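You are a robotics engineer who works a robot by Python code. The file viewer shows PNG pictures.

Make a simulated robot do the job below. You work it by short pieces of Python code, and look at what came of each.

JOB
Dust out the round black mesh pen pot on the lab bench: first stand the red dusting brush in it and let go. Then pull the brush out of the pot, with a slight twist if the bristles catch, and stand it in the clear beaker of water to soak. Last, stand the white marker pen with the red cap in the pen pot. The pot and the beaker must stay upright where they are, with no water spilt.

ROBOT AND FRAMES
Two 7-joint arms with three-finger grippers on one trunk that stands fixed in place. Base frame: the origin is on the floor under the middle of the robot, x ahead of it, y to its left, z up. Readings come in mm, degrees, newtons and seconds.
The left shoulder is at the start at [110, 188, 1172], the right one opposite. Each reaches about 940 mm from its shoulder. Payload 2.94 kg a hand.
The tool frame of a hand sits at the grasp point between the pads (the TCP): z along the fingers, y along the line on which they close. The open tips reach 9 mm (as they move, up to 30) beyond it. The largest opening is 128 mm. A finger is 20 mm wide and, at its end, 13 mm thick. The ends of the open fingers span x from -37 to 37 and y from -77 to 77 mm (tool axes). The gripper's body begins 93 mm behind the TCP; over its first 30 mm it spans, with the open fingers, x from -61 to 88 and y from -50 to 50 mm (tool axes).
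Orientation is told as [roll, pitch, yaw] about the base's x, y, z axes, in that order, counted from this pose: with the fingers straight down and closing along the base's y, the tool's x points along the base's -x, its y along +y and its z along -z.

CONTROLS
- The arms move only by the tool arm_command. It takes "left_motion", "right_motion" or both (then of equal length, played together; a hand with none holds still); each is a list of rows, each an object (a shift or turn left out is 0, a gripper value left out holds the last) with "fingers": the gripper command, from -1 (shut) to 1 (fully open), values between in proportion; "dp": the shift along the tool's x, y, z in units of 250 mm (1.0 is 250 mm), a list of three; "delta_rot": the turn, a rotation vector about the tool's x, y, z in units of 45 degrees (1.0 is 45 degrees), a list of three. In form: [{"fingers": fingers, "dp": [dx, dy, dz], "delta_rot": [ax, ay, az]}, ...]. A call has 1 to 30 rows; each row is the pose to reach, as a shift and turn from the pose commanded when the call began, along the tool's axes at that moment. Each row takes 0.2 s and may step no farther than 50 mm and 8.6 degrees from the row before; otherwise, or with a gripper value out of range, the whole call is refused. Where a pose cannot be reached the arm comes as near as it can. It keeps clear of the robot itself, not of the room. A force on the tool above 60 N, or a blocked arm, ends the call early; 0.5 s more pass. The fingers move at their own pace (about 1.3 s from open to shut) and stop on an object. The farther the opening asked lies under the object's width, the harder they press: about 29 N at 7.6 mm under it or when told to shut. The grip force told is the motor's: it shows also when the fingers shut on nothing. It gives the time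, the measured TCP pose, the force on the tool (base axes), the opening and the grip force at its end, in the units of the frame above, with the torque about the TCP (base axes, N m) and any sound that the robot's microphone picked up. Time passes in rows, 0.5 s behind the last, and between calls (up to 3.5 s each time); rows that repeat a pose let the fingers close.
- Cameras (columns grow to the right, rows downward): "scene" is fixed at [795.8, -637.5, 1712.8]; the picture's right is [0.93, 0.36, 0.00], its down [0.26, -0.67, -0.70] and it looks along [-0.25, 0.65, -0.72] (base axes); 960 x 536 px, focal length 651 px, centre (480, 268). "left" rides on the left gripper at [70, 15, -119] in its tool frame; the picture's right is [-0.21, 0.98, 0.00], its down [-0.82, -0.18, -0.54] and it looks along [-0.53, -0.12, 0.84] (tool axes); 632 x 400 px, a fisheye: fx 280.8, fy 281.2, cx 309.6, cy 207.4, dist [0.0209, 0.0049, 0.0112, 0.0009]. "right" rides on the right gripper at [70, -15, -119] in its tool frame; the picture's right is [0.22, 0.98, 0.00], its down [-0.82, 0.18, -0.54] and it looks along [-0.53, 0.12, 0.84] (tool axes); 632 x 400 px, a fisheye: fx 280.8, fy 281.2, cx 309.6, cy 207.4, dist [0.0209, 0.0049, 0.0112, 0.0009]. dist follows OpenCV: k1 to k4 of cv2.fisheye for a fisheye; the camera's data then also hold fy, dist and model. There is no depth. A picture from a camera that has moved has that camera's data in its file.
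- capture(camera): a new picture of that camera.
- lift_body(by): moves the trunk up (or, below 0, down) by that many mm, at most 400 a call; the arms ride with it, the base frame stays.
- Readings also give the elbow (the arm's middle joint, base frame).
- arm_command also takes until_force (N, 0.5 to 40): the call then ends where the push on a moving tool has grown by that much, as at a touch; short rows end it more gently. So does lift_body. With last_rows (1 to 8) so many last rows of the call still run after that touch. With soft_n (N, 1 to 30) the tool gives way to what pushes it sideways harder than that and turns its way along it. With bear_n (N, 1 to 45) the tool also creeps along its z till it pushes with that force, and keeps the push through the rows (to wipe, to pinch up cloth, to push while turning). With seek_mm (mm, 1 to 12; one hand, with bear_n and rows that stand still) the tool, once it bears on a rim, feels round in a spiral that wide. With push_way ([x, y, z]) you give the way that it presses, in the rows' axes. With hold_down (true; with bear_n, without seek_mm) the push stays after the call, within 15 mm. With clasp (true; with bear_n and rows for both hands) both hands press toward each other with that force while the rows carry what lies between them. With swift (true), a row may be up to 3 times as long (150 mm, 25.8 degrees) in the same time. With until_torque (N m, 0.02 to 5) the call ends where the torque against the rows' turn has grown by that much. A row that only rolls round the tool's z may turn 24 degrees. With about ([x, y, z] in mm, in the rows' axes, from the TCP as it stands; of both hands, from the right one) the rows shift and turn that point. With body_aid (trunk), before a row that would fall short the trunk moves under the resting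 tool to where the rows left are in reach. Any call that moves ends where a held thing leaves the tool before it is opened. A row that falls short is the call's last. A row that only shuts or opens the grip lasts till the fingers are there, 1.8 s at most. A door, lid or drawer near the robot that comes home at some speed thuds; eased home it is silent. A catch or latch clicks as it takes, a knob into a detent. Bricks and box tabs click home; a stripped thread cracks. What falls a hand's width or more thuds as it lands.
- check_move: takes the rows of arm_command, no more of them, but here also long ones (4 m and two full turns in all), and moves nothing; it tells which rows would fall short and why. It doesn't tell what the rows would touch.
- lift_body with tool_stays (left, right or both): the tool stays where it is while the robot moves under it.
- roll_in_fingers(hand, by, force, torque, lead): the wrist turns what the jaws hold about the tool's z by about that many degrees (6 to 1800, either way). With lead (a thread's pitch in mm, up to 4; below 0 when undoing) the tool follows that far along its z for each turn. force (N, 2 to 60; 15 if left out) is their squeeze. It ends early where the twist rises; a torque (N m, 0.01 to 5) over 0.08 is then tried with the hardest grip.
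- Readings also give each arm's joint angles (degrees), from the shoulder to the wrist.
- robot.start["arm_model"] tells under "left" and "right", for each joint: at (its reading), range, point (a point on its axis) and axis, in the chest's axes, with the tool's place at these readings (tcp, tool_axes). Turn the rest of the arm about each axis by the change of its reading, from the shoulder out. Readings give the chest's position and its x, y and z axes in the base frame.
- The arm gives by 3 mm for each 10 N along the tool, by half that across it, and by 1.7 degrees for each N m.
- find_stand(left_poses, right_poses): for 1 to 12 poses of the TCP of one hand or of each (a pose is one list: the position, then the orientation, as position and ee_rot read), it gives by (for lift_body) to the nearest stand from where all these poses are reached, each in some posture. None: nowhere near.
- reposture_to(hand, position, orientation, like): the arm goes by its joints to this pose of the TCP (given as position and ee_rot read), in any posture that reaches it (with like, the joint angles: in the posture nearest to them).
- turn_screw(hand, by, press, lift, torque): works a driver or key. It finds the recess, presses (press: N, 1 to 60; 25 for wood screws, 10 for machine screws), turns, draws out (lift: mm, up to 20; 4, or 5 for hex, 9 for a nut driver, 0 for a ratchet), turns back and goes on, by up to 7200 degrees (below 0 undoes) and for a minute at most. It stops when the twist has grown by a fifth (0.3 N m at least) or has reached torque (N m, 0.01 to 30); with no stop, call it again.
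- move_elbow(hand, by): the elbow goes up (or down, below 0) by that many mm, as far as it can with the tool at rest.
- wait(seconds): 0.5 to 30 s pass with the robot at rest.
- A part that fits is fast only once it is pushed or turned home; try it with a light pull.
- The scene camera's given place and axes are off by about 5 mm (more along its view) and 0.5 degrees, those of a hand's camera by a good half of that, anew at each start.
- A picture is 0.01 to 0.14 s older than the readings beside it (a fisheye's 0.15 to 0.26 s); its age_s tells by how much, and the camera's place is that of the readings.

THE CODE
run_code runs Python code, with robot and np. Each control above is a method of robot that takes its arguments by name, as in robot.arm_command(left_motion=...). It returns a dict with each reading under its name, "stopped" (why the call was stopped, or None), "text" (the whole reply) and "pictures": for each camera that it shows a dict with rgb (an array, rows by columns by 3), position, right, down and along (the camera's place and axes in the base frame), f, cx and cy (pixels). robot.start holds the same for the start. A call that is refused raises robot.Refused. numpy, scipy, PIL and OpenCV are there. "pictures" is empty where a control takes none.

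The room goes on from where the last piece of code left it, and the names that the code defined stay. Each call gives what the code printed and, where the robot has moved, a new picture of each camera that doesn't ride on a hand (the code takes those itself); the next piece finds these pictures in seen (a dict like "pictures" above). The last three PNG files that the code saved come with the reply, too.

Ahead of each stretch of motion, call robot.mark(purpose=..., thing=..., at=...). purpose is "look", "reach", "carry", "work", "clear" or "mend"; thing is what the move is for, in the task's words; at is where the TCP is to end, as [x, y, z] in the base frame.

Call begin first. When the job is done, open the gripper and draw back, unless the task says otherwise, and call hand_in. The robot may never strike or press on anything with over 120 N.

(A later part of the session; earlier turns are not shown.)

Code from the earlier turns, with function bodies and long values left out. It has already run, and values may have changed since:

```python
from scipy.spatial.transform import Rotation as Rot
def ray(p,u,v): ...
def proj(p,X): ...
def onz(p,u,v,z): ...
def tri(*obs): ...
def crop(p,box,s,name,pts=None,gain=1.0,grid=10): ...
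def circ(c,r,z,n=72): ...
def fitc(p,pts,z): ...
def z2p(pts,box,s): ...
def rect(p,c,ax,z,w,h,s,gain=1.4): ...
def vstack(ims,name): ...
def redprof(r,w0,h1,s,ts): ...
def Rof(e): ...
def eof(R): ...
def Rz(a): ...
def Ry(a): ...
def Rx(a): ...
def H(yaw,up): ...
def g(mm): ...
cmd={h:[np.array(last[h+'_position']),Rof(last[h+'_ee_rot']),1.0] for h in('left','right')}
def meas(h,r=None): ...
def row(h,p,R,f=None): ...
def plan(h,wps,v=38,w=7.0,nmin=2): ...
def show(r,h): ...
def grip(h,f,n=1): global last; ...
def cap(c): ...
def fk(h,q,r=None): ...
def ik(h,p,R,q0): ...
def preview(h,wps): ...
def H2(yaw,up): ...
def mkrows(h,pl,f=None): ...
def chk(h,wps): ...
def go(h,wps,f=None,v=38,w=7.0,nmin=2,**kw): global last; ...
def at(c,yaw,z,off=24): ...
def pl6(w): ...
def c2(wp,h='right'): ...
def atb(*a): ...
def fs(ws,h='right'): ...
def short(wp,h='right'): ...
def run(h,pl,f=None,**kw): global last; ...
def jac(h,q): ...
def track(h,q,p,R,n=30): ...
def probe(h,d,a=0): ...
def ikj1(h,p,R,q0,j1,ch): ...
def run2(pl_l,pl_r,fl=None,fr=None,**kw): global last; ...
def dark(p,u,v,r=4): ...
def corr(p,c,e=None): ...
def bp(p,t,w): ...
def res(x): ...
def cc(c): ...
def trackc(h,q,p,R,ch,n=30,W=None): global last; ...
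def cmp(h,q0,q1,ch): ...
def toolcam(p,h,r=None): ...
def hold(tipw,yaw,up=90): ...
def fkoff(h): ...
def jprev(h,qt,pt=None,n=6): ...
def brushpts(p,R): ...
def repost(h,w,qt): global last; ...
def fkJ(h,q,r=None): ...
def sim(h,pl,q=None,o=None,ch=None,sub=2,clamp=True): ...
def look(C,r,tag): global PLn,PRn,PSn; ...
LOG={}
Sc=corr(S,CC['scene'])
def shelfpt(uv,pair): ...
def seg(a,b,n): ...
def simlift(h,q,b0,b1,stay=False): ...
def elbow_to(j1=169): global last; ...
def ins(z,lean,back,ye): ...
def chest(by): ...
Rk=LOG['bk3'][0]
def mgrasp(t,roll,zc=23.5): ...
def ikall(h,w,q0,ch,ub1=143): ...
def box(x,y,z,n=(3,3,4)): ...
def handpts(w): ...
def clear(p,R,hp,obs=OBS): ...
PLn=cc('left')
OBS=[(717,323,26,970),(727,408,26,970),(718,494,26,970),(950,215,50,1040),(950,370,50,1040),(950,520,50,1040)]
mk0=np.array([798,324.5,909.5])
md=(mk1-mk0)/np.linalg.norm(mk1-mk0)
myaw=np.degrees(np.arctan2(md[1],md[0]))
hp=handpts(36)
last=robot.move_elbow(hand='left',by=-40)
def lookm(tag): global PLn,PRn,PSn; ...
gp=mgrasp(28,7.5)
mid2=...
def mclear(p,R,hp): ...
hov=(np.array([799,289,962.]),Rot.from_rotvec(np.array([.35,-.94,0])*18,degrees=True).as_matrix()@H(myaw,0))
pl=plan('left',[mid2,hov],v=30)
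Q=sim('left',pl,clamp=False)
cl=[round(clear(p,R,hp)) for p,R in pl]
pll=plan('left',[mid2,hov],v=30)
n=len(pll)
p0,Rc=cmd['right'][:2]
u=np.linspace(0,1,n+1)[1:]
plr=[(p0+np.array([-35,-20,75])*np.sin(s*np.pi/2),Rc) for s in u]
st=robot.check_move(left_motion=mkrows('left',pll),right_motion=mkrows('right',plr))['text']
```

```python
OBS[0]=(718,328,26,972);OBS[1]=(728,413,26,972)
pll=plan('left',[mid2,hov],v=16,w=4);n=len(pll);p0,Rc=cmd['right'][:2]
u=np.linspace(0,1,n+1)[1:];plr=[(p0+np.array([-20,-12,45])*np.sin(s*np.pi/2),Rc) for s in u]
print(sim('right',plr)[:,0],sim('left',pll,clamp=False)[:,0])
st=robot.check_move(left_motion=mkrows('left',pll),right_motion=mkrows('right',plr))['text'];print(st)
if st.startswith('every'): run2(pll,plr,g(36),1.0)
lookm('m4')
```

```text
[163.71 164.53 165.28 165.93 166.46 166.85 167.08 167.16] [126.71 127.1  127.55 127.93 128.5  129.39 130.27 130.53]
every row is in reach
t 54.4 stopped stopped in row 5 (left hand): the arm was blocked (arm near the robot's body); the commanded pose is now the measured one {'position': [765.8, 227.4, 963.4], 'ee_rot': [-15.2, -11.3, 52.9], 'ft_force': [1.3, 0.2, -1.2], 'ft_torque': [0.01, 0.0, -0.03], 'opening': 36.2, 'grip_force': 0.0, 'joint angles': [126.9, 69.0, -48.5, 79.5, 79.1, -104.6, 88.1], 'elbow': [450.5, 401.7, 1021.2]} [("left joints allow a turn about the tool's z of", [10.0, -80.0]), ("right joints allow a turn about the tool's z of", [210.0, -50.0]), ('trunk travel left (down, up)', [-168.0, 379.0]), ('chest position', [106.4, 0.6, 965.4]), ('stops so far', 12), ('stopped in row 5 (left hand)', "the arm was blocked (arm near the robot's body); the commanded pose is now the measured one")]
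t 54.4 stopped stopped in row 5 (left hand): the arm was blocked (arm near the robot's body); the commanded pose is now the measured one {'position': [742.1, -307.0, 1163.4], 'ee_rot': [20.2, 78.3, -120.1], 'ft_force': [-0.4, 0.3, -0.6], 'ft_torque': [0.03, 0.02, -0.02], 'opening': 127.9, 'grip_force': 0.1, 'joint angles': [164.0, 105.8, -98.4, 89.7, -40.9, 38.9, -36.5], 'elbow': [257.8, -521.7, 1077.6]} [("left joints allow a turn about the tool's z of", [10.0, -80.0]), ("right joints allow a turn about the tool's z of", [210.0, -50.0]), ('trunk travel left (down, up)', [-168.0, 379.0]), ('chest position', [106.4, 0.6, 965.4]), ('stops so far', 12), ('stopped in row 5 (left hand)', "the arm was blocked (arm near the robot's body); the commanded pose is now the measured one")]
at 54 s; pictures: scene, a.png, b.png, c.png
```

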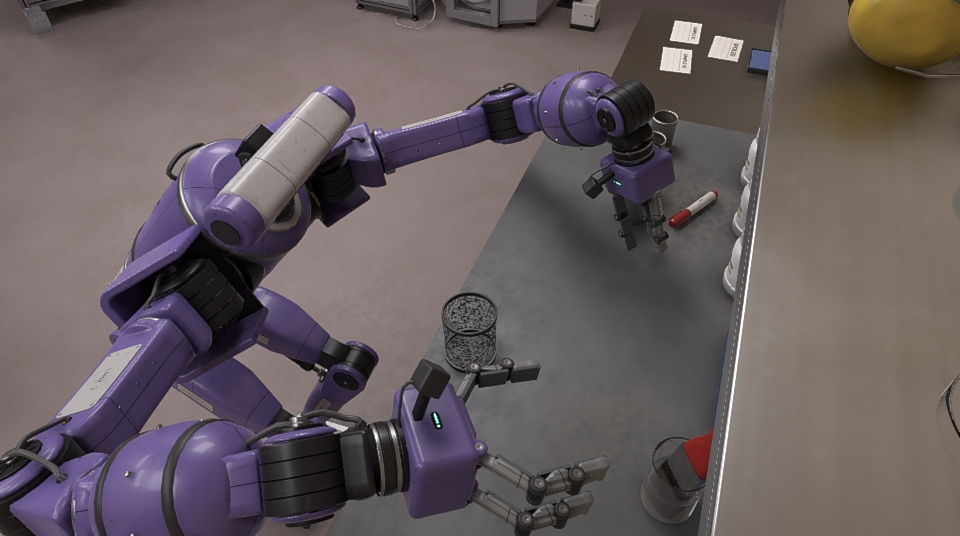

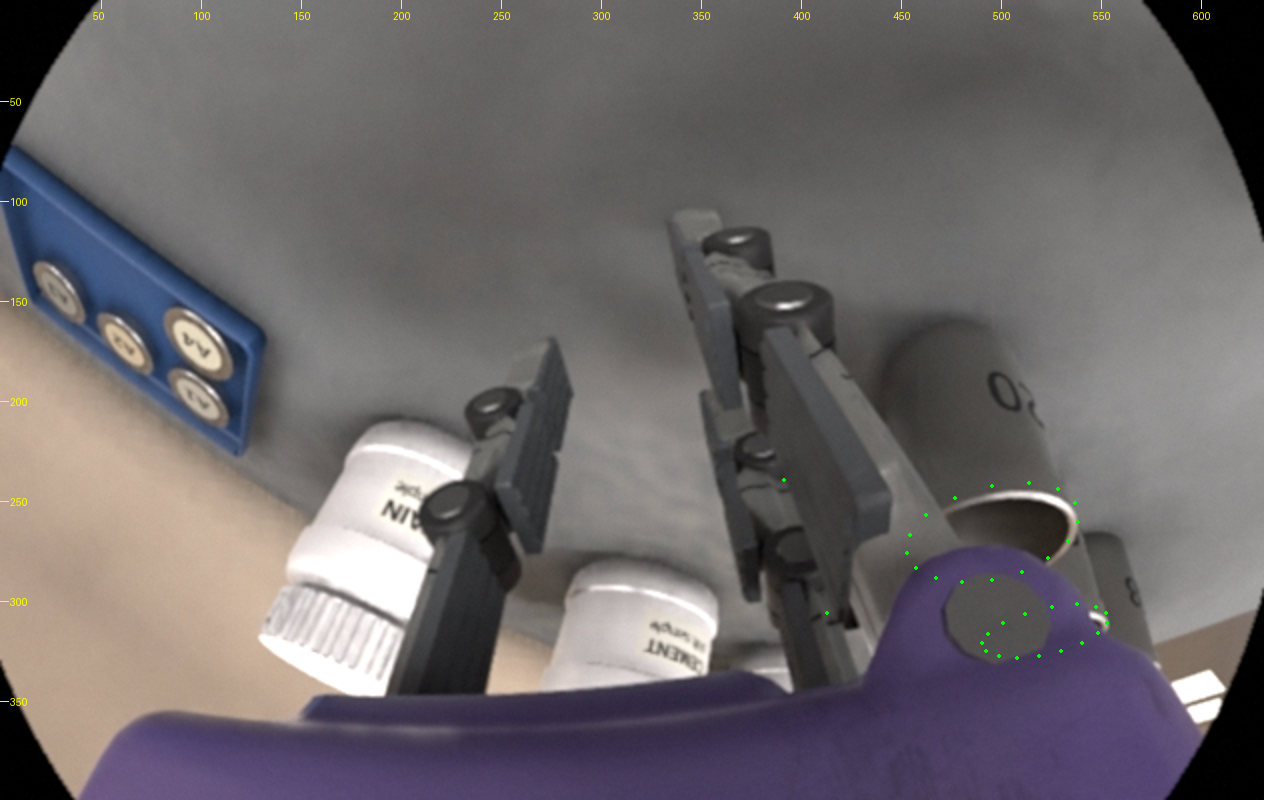

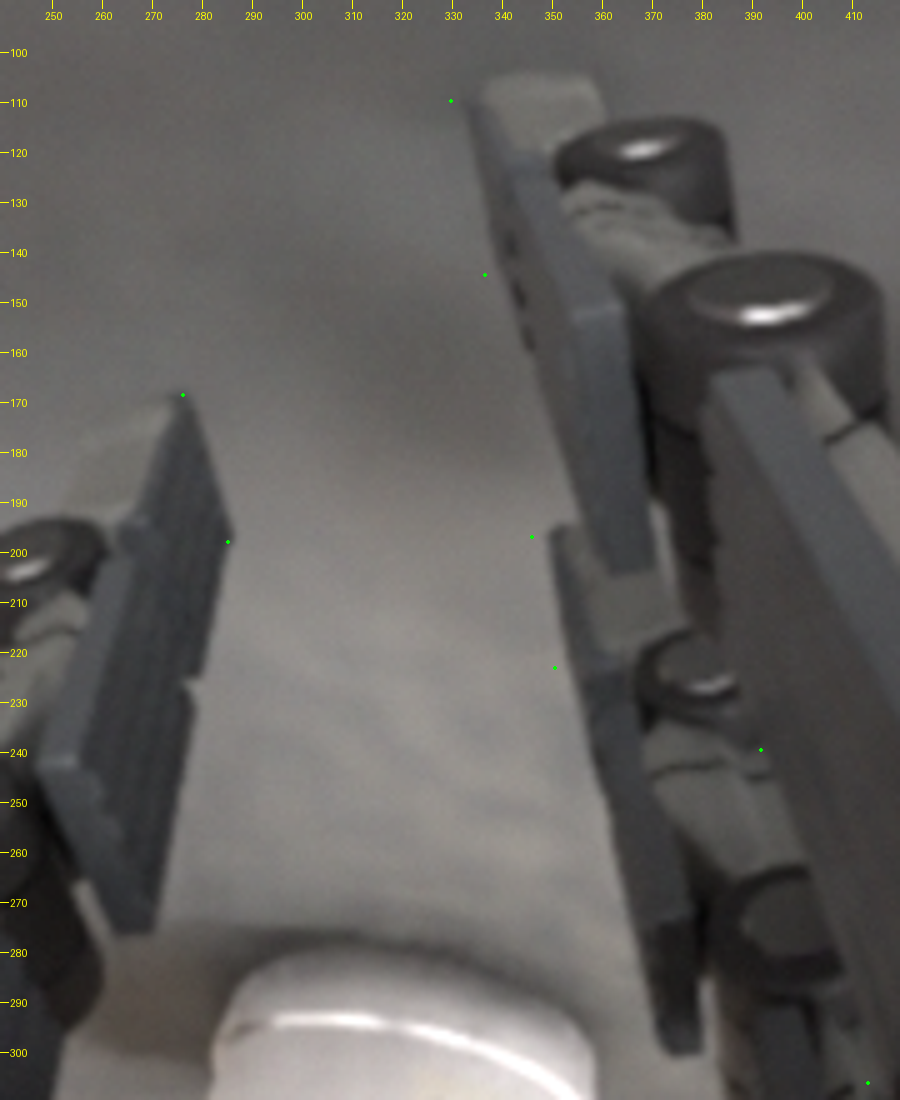

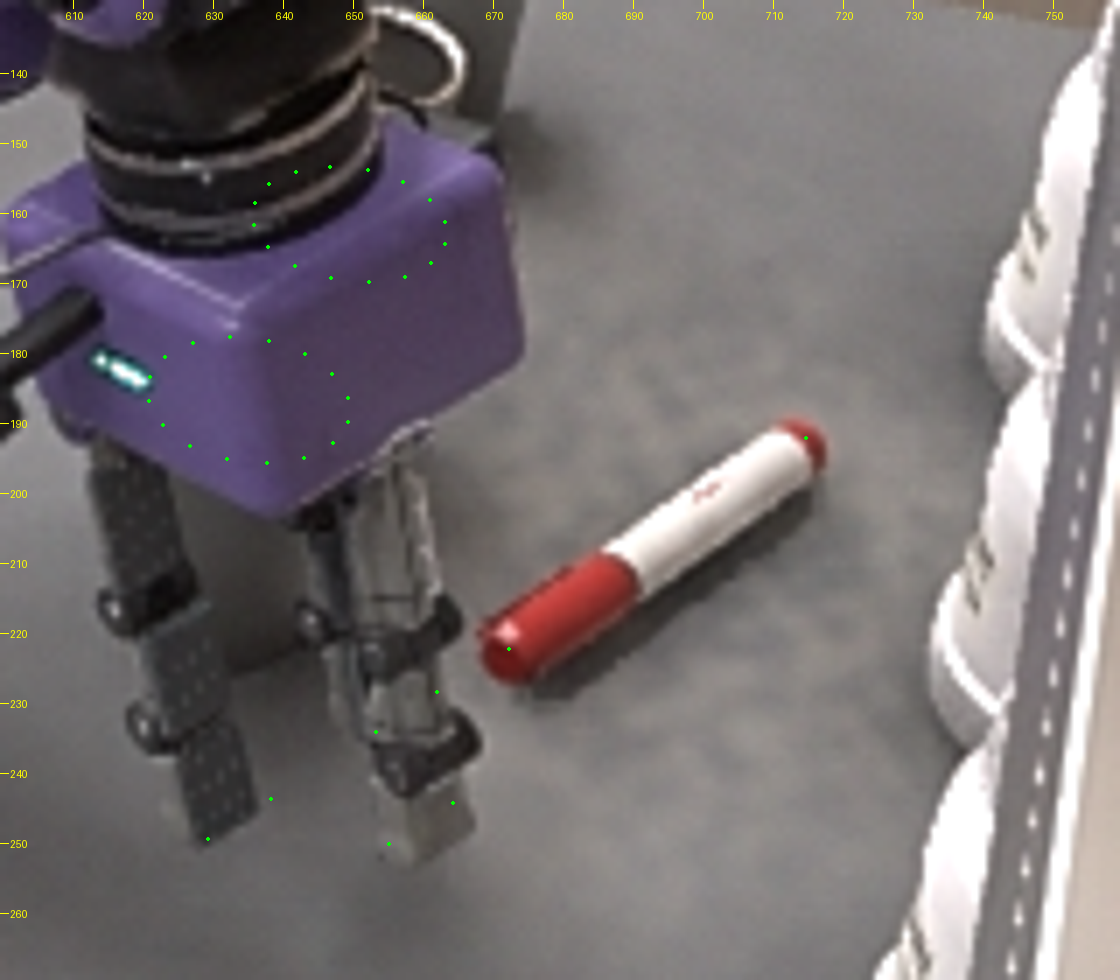

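```python
robot.mark(purpose='mend',thing='left arm blocked on the way to the marker',at=list(map(float,cmd['left'][0])))
last=robot.move_elbow(hand='left',by=14);show(last,'left')
hov=(np.array([804,308,958.]),H(myaw,0)@Rx(10));mid2=(np.array([792,258,962.]),Ry(-15)@H(58,0))
pl=plan('left',[mid2,hov],v=30);Q=sim('left',pl+seg(hov,gp,2),clamp=False);st=short(pl+[gp],'left');cl=[round(clear(p,R,hp)) for p,R in pl];print(st,Q[:,0],Q[:,5],cl,min(mclear(p,R,hp) for p,R in pl))
if st.startswith('OK') and min(cl)>12 and last['left_joint angles'][0]>128:
    robot.mark(purpose='reach',thing='white marker pen with the red cap',at=list(map(float,gp[0])))
    run('left',pl,g(36))
lookm('m5');print(last['right_joint angles'])
```

```text
t 54.9 stopped None {'position': [765.7, 227.3, 963.3], 'ee_rot': [-15.2, -11.3, 52.7], 'ft_force': [-0.7, 0.5, -0.3], 'ft_torque': [-0.02, 0.03, 0.0], 'opening': 36.2, 'grip_force': 0.0, 'joint angles': [126.8, 69.0, -48.5, 79.5, 79.1, -104.5, 88.1], 'elbow': [450.5, 401.7, 1021.2]} [('trunk travel left (down, up)', [-168.0, 379.0]), ('chest position', [106.4, 0.6, 965.4]), ('stops so far', 12)]
OK every row is in reach [127.48 129.18 130.49 132.   132.56 132.26 132.25] [-104.9  -105.83 -106.73 -107.84 -108.3  -107.88 -107.31] [32, 32, 28, 20, 18] 6.249252982398026
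[164.0, 105.8, -98.4, 89.7, -40.9, 38.9, -36.5]
at 55 s; pictures: scene, a.png, b.png, c.png
```

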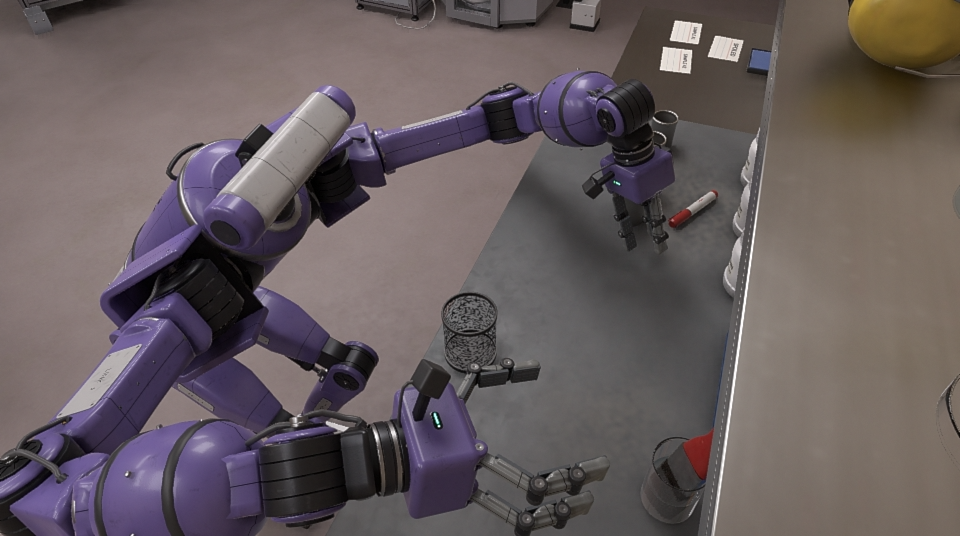

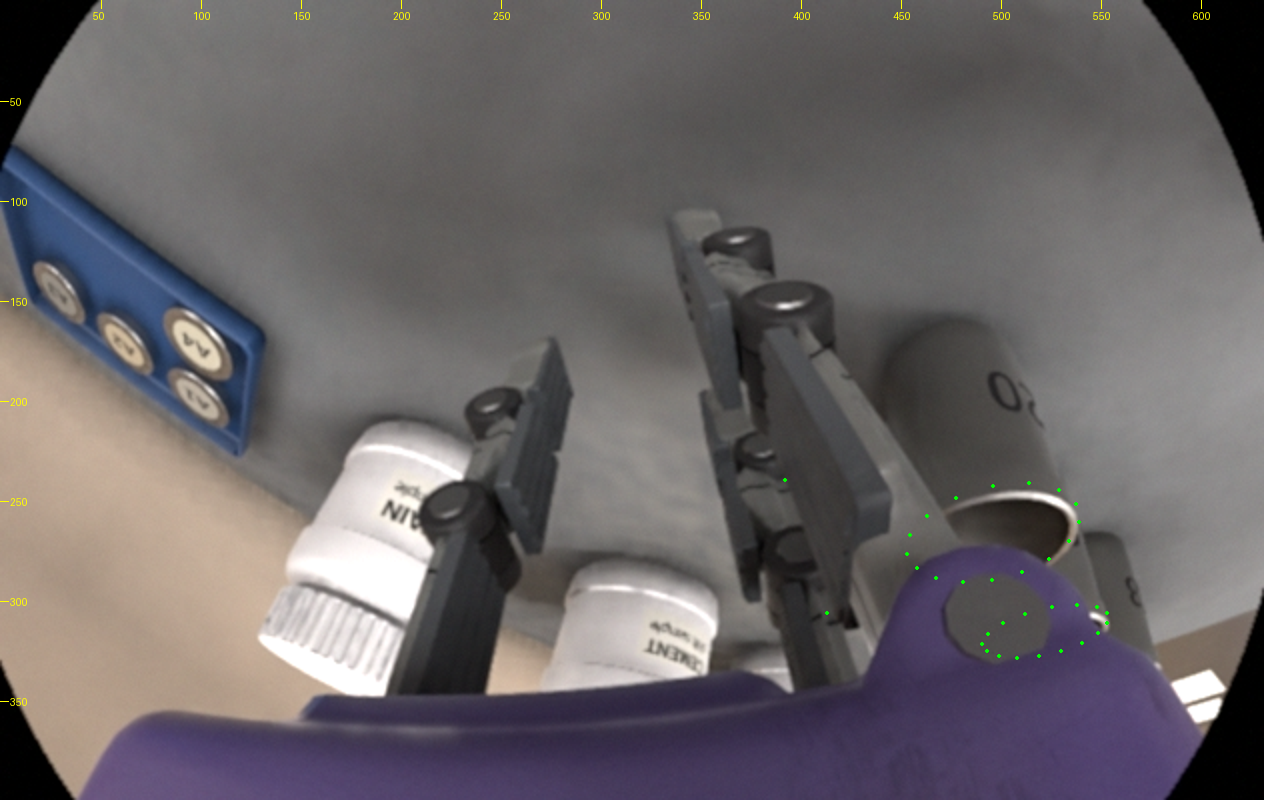

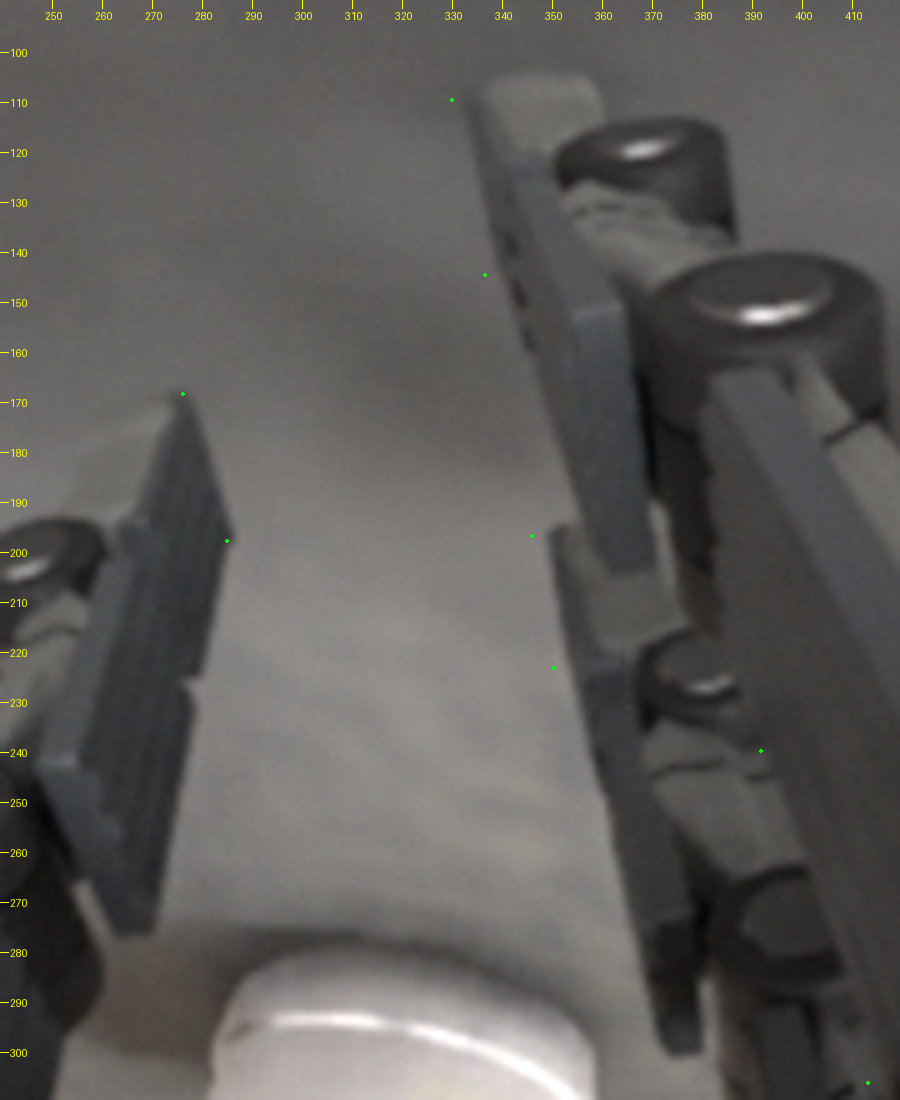

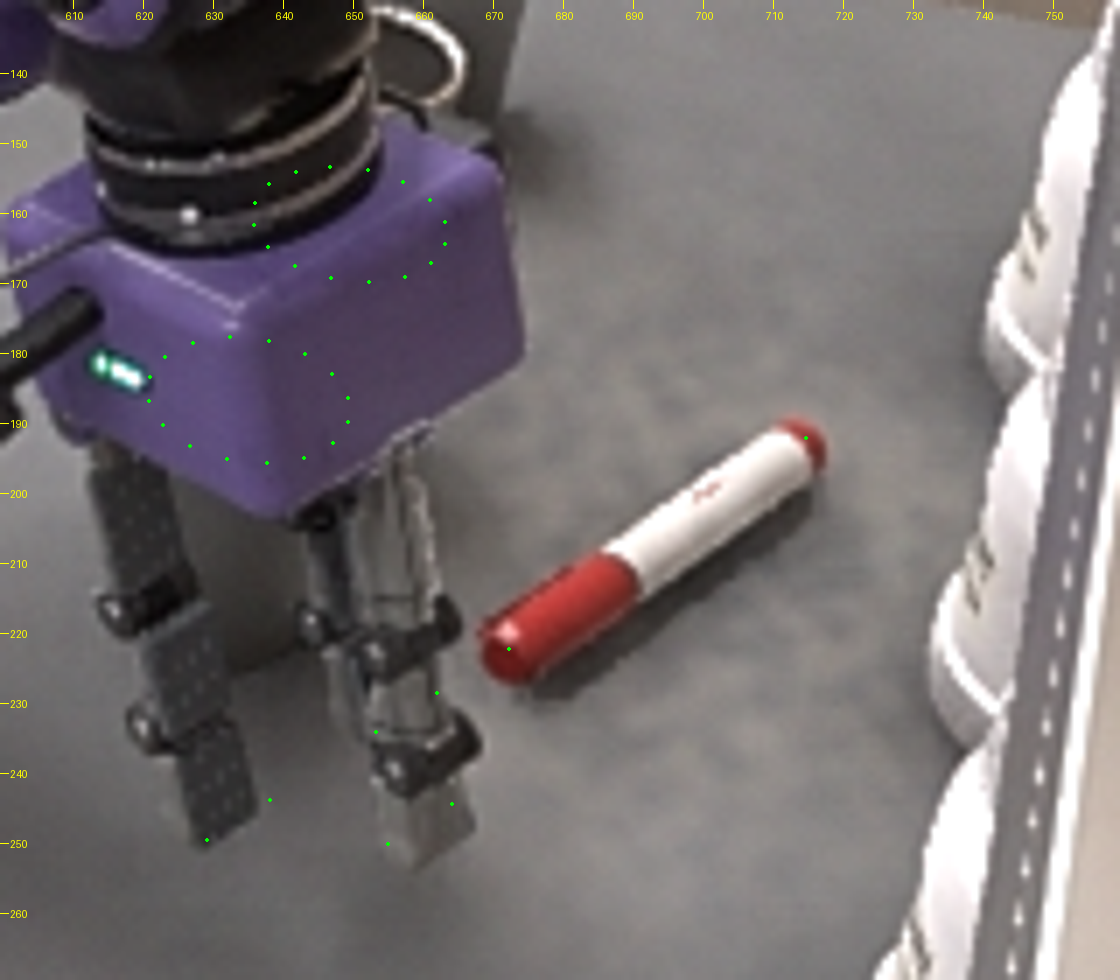

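```python
print(simlift('left',last['left_joint angles'],-199,-119,True),simlift('right',last['right_joint angles'],-199,-119))
robot.mark(purpose='reach',thing='white marker pen with the red cap',at=list(map(float,gp[0])))
last=robot.lift_body(by=85,tool_stays='left');show(last,'left');show(last,'right')
for h in('left','right'):cmd[h][0],cmd[h][1]=meas(h)
hov=(np.array([802,314,962.]),H(myaw,0)@Rx(9));mid2=(np.array([792,260,964.]),Ry(-14)@H(58,0));gp=mgrasp(28,7)
pl=plan('left',[mid2,hov],v=30);Q=sim('left',pl+seg(hov,gp,2),clamp=False);st=short(pl+[gp],'left');cl=[round(clear(p,R,hp)) for p,R in pl];print(st,Q[:,0],Q[-1],cl,min(mclear(p,R,hp) for p,R in pl))
```

```text
[114.9  67.8 -51.2  80.5  77.4 -94.8  88.4] [ 158.5  102.1 -101.1   85.7  -34.2   37.2  -42.6]
t 56.6 stopped None {'position': [765.7, 226.9, 960.3], 'ee_rot': [-15.1, -11.2, 52.8], 'ft_force': [-0.1, -0.4, -0.6], 'ft_torque': [0.0, 0.0, 0.03], 'opening': 36.2, 'grip_force': 0.1, 'joint angles': [114.1, 67.6, -51.4, 80.7, 77.3, -94.2, 88.4], 'elbow': [423.7, 408.8, 1076.2]} [('trunk travel left (down, up)', [-253.0, 294.0]), ('chest position', [82.1, 0.1, 1052.9]), ('stops so far', 12)]
t 56.6 stopped None {'position': [743.4, -307.9, 1247.7], 'ee_rot': [20.2, 78.4, -120.0], 'ft_force': [0.7, 0.0, -0.2], 'ft_torque': [-0.01, 0.03, 0.01], 'opening': 127.9, 'grip_force': 0.0, 'joint angles': [161.0, 101.7, -104.8, 85.4, -32.8, 36.8, -43.9], 'elbow': [247.7, -511.5, 1184.0]} [('trunk travel left (down, up)', [-253.0, 294.0]), ('chest position', [82.1, 0.1, 1052.9]), ('stops so far', 12)]
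OK every row is in reach [115.04 117.35 118.77 120.23 120.71 120.4  120.43] [120.43  59.3  -54.44  37.23  78.58 -98.65  66.79] [32, 32, 27, 18, 14] 11.022801269451463
at 57 s; pictures: scene
```

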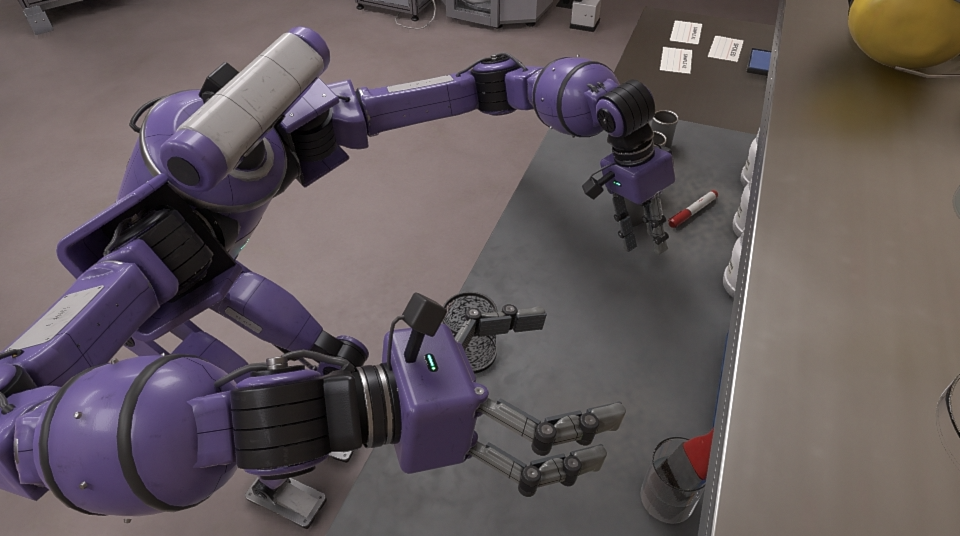

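```python
pll=plan('left',[mid2,hov],v=26);n=len(pll);p0,Rc=cmd['right'][:2];u=np.linspace(0,1,n+1)[1:];best=None
for d in ([-60,-70,0],[-90,-60,10],[-110,-70,20],[-80,-90,20]):
  for a in (0,-12):
    plr=[(p0+np.array(d)*np.sin(s*np.pi/2),Rz(a*np.sin(s*np.pi/2))@Rc) for s in u];Q=sim('right',plr);print(d,a,Q[:,0].round(1),proj(Sc,plr[-1][0]+plr[-1][1]@[0,-70,0]),proj(Sc,plr[-1][0]+plr[-1][1]@[85,-15,-125]))
    if d==[-80,-90,20] and a==-12:best=plr;Qb=Q
st=robot.check_move(left_motion=mkrows('left',pll),right_motion=mkrows('right',best))['text'];print(st)
if st.startswith('every') and Qb[0,0]>161.5 and Qb[-1,0]>164: run2(pll,best,g(36),1.0)
lookm('m6')
```

```text
[-60, -70, 0] 0 [161.8 162.6 163.2 163.5 163.6] [[447.64 353.16]] [[314.41 350.05]]
[-60, -70, 0] -12 [164.  165.8 166.5 166.7 166.8] [[463.47 350.18]] [[319.4  324.59]]
[-90, -60, 10] 0 [163.  164.6 165.6 166.1 166.3] [[421.29 328.77]] [[282.38 318.59]]
[-90, -60, 10] -12 [165.1 167.3 168.1 168.4 168.5] [[437.03 325.92]] [[288.36 294.54]]
[-110, -70, 20] 0 [163.7 165.7 167.  167.6 167.9] [[395.64 323.67]] [[246.45 311.77]]
[-110, -70, 20] -12 [165.7 168.1 169.1 169.5 169.5] [[411.71 320.8 ]] [[253.77 287.52]]
[-80, -90, 20] 0 [162.7 164.1 165.2 165.8 166. ] [[416.44 349.99]] [[266.61 345.73]]
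[-80, -90, 20] -12 [164.7 167.  168.  168.5 168.6] [[433.01 346.91]] [[273.55 319.15]]
every row is in reach
t 58.1 stopped None {'position': [800.5, 315.2, 962.3], 'ee_rot': [-9.2, 0.2, 62.3], 'ft_force': [0.2, -0.2, 0.7], 'ft_torque': [-0.03, 0.02, 0.0], 'opening': 36.2, 'grip_force': 0.1, 'joint angles': [117.8, 59.6, -44.5, 46.9, 73.8, -103.0, 73.9], 'elbow': [453.5, 365.3, 1079.9]} [("left joints allow a turn about the tool's z of", [70.0, -100.0]), ("right joints allow a turn about the tool's z of", [0.0, -150.0]), ('trunk travel left (down, up)', [-253.0, 294.0]), ('chest position', [81.9, 0.1, 1052.5]), ('stops so far', 12)]
t 58.1 stopped None {'position': [662.2, -397.1, 1266.5], 'ee_rot': [19.6, 78.3, -132.9], 'ft_force': [0.6, 0.2, 0.3], 'ft_torque': [0.02, -0.05, -0.01], 'opening': 127.9, 'grip_force': 0.0, 'joint angles': [166.2, 117.1, -97.6, 95.7, -58.5, 43.6, -20.8], 'elbow': [170.7, -539.7, 1133.0]} [("left joints allow a turn about the tool's z of", [70.0, -100.0]), ("right joints allow a turn about the tool's z of", [0.0, -150.0]), ('trunk travel left (down, up)', [-253.0, 294.0]), ('chest position', [81.9, 0.1, 1052.5]), ('stops so far', 12)]
at 58 s; pictures: scene, a.png, b.png, c.png
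```

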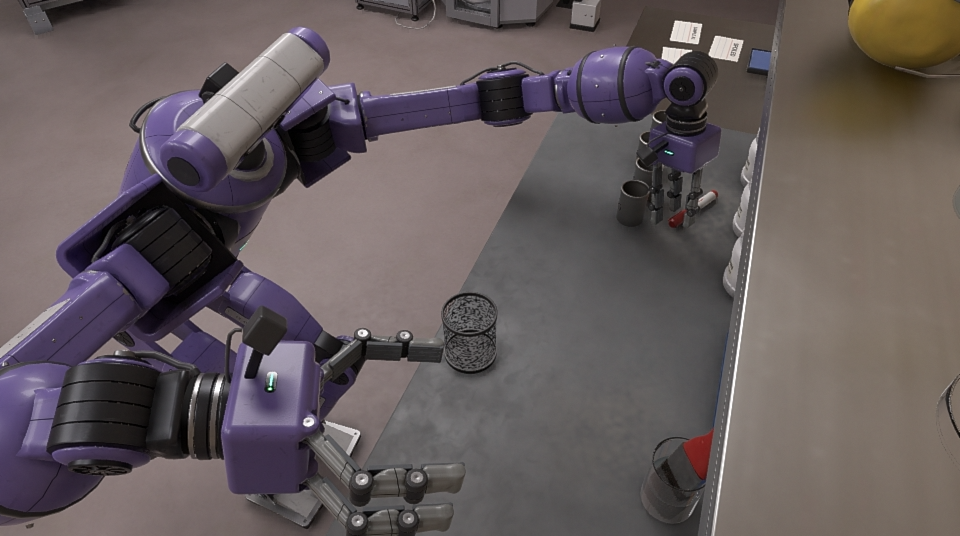

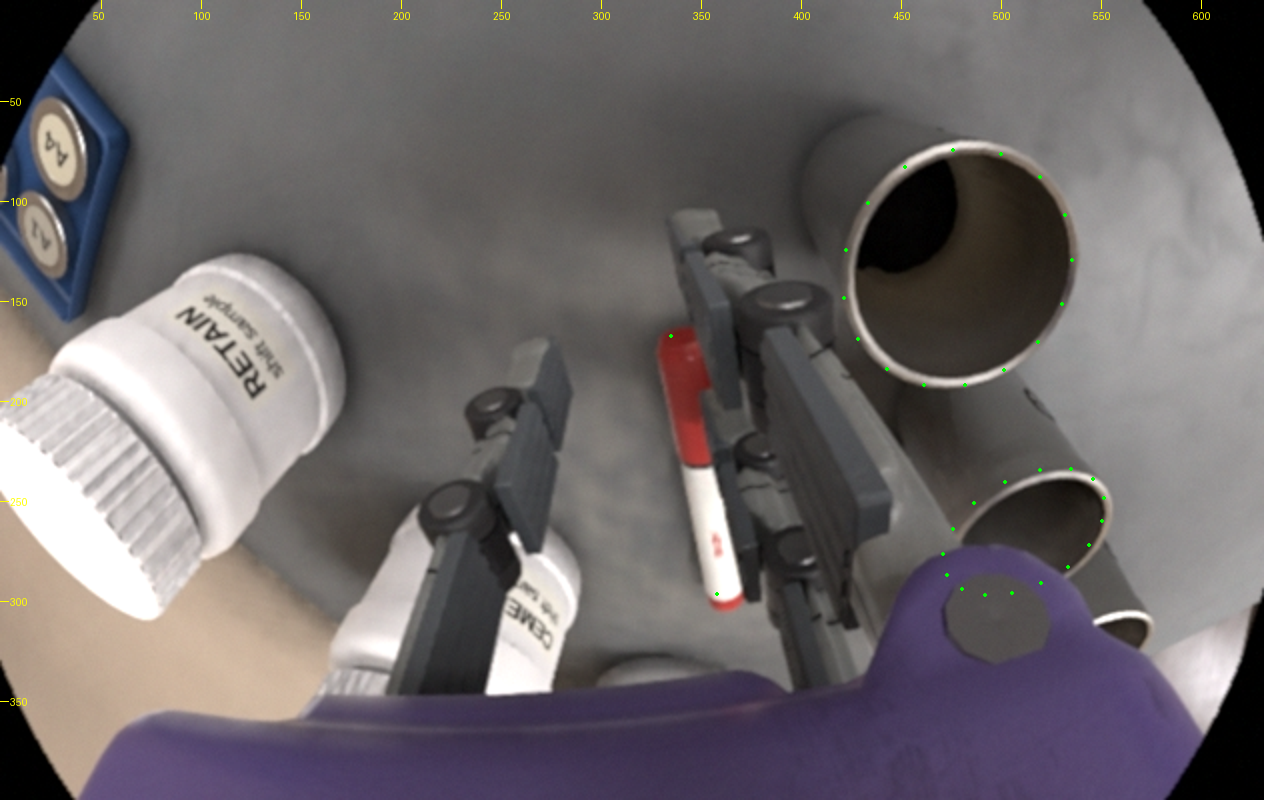

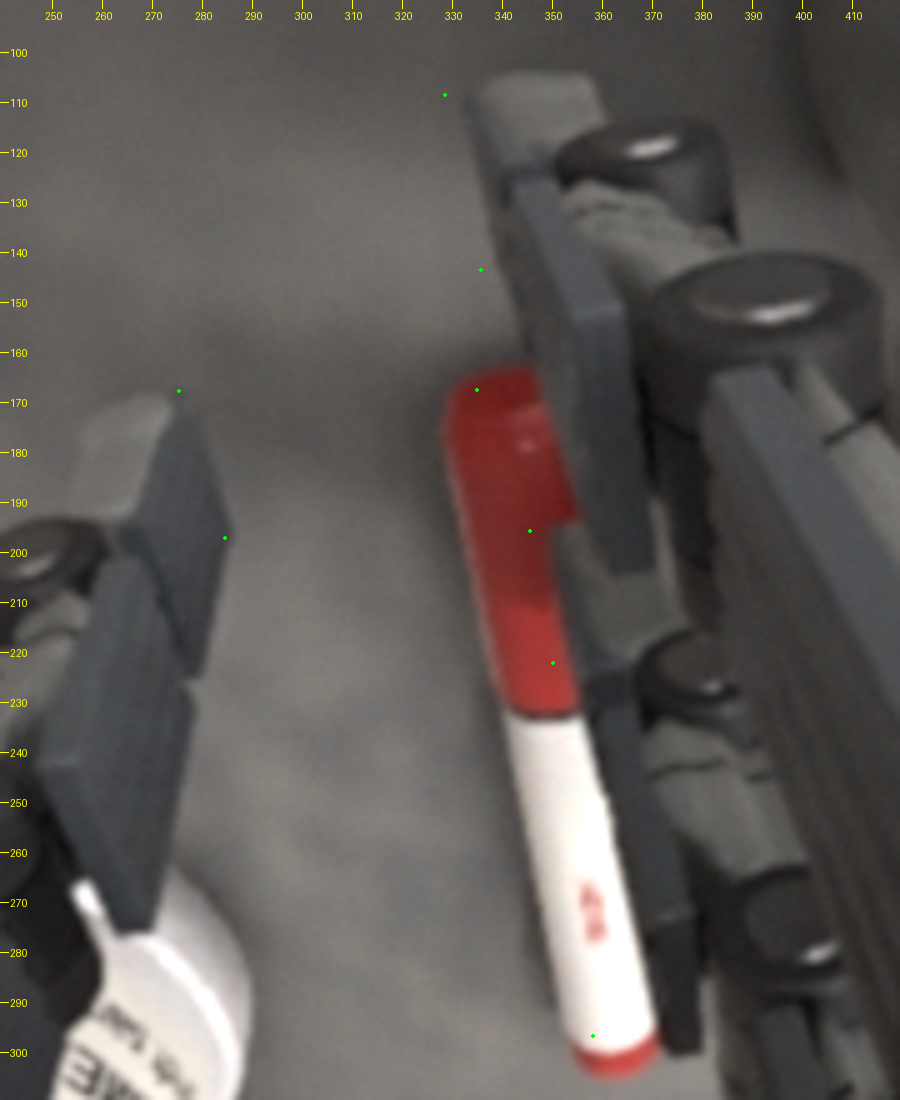

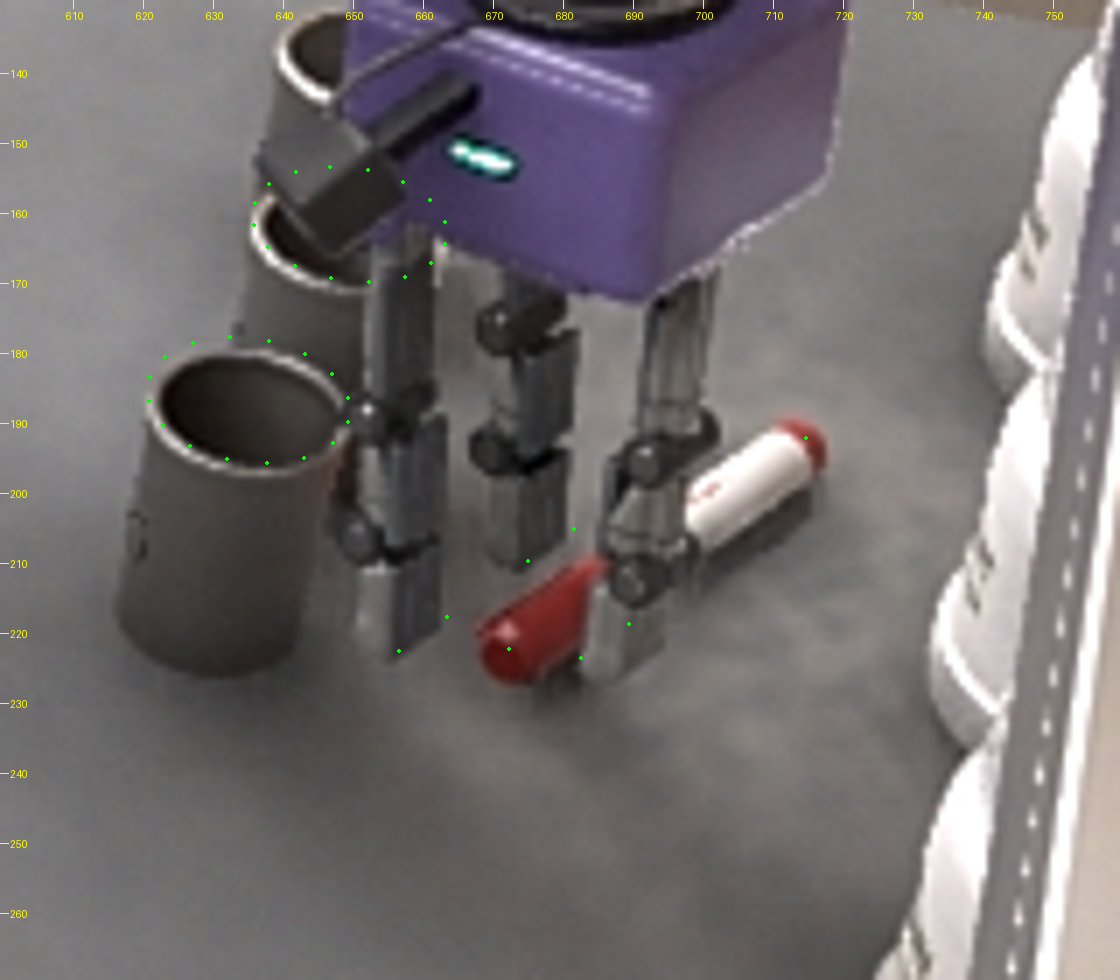

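```python
pm,Rm=meas('left');print(Rm.T@(PLn['position']-pm),[ (meas('left',LOG[k][3])[1].T@(LOG[k][2]['position']-meas('left',LOG[k][3])[0])).round(1) for k in('m1','m2','m3','m4')])
a=tri((PLn,339.5,169.5),(Sc,671.6,223.4),(Rk,30.5,127));b=tri((PLn,362,300),(Sc,714.5,192.3),(Rk,50.5,96));print(a,b,np.linalg.norm(a[0]-b[0]))
for z in (904,907,910):print(z,onz(PLn,339.5,169.5,z),onz(PLn,362,300,z),onz(Sc,671.6,223.4,z),onz(Sc,714.5,192.3,z),np.linalg.norm(onz(PLn,351.5,292,z)-onz(PLn,369.5,289.5,z)))
cupL=[(481,69.5),(538,125),(470,193.5),(422.5,138),(440,93),(523,88),(520,172),(437,179)]
for z in (964,968,972):print(fitc(PLn,cupL,z),onz(Sc,634.9,188.3,z))
```

```text
[  70.74   16.19 -116.09] [array([  70.4,   14.5, -116.7]), array([  69.5,   16.4, -117.9]), array([  70.3,   14.9, -117.4]), array([  71. ,   15.7, -116.3])]
(array([798.32, 327.31, 907.71]), array([1.49, 3.08, 3.35])) (array([861.6 , 448.47, 907.63]), array([1.79, 3.27, 3.27])) 136.69038574609633
904 [798.34 329.37 904.  ] [863.4  454.14 904.  ] [797.57 327.09 904.  ] [860.34 448.35 904.  ] 17.514932730466167
907 [797.26 328.3  907.  ] [861.18 450.88 907.  ] [797.56 323.52 907.  ] [860.11 444.32 907.  ] 17.206853900872837
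910 [796.19 327.24 910.  ] [858.96 447.63 910.  ] [797.55 319.94 910.  ] [859.87 440.3  910.  ] 16.8987750712794
(array([716.31, 330.35,  27.59]), np.float64(0.7866047711462016)) [718.59 327.96 964.  ]
(array([717.07, 328.13,  26.59]), np.float64(0.7581449015738393)) [719.  322.8 968. ]
(array([717.82, 325.91,  25.59]), np.float64(0.7296850317189438)) [719.41 317.65 972.  ]
at 58 s; pictures: none, as the robot has not moved
```

```python
mk0=np.array([797.9,327.5,909.]);mk1=np.array([861.3,448.7,909.]);md=(mk1-mk0)/np.linalg.norm(mk1-mk0);myaw=np.degrees(np.arctan2(md[1],md[0]))
gp=mgrasp(29,6.5);gp=(gp[0]+[1,-.7,0],gp[1]);print(gp[0],myaw,(gp[0]+hp@gp[1].T)[:,2].min())
pl=plan('left',[(gp[0]+[0,0,22]-md*6,gp[1]),(gp[0]+[0,0,7],gp[1])],v=18);print([round(clear(p,R,hp)) for p,R in pl],[round(mclear(p,R,hp)) for p,R in pl],short(pl,'left'))
robot.mark(purpose='reach',thing='white marker pen with the red cap',at=list(map(float,gp[0])))
r=run('left',pl,g(36))
if not r['stopped'] and abs(r['left_ft_force'][2])<2.5:
    r=run('left',[(gp[0]+[0,0,z],gp[1]) for z in np.arange(5.5,-6,-1.5)],g(36),until_force=3)
lookm('m7')
```

```text
[809.98 353.73 932.35] 62.38583009870821 899.4309106245507
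[11, 7, 11, 12] [12, 12, 7, 6] OK every row is in reach
t 59.6 stopped None {'position': [810.2, 353.3, 942.0], 'ee_rot': [-6.5, -0.1, 62.6], 'ft_force': [-0.3, -0.6, -0.4], 'ft_torque': [0.01, 0.01, 0.01], 'opening': 36.4, 'grip_force': 0.0, 'joint angles': [118.9, 55.2, -39.5, 33.0, 64.1, -103.2, 63.5], 'elbow': [465.0, 339.4, 1079.6]} [("left joints allow a turn about the tool's z of", [110.0, -110.0]), ('trunk travel left (down, up)', [-253.0, 294.0]), ('chest position', [81.9, -0.0, 1053.3]), ('stops so far', 12)]
t 61.7 stopped stopped in row 8 (left hand): the force on the tool changed by as much as was asked; the commanded pose now lies on the row's line, as far along as the tool got {'position': [809.1, 355.3, 933.9], 'ee_rot': [-6.5, -0.2, 62.6], 'ft_force': [0.1, -0.3, 0.5], 'ft_torque': [-0.04, 0.04, -0.01], 'opening': 36.4, 'grip_force': 0.0, 'joint angles': [117.3, 55.7, -39.0, 34.8, 64.3, -102.9, 64.2], 'elbow': [461.6, 342.1, 1074.5]} [("left joints allow a turn about the tool's z of", [110.0, -110.0]), ('trunk travel left (down, up)', [-255.0, 292.0]), ('chest position', [81.8, 0.1, 1053.3]), ('stops so far', 12), ('stopped in row 8 (left hand)', "the force on the tool changed by as much as was asked; the commanded pose now lies on the row's line, as far along as the tool got")]
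at 62 s; pictures: scene, a.png, b.png, c.png
```

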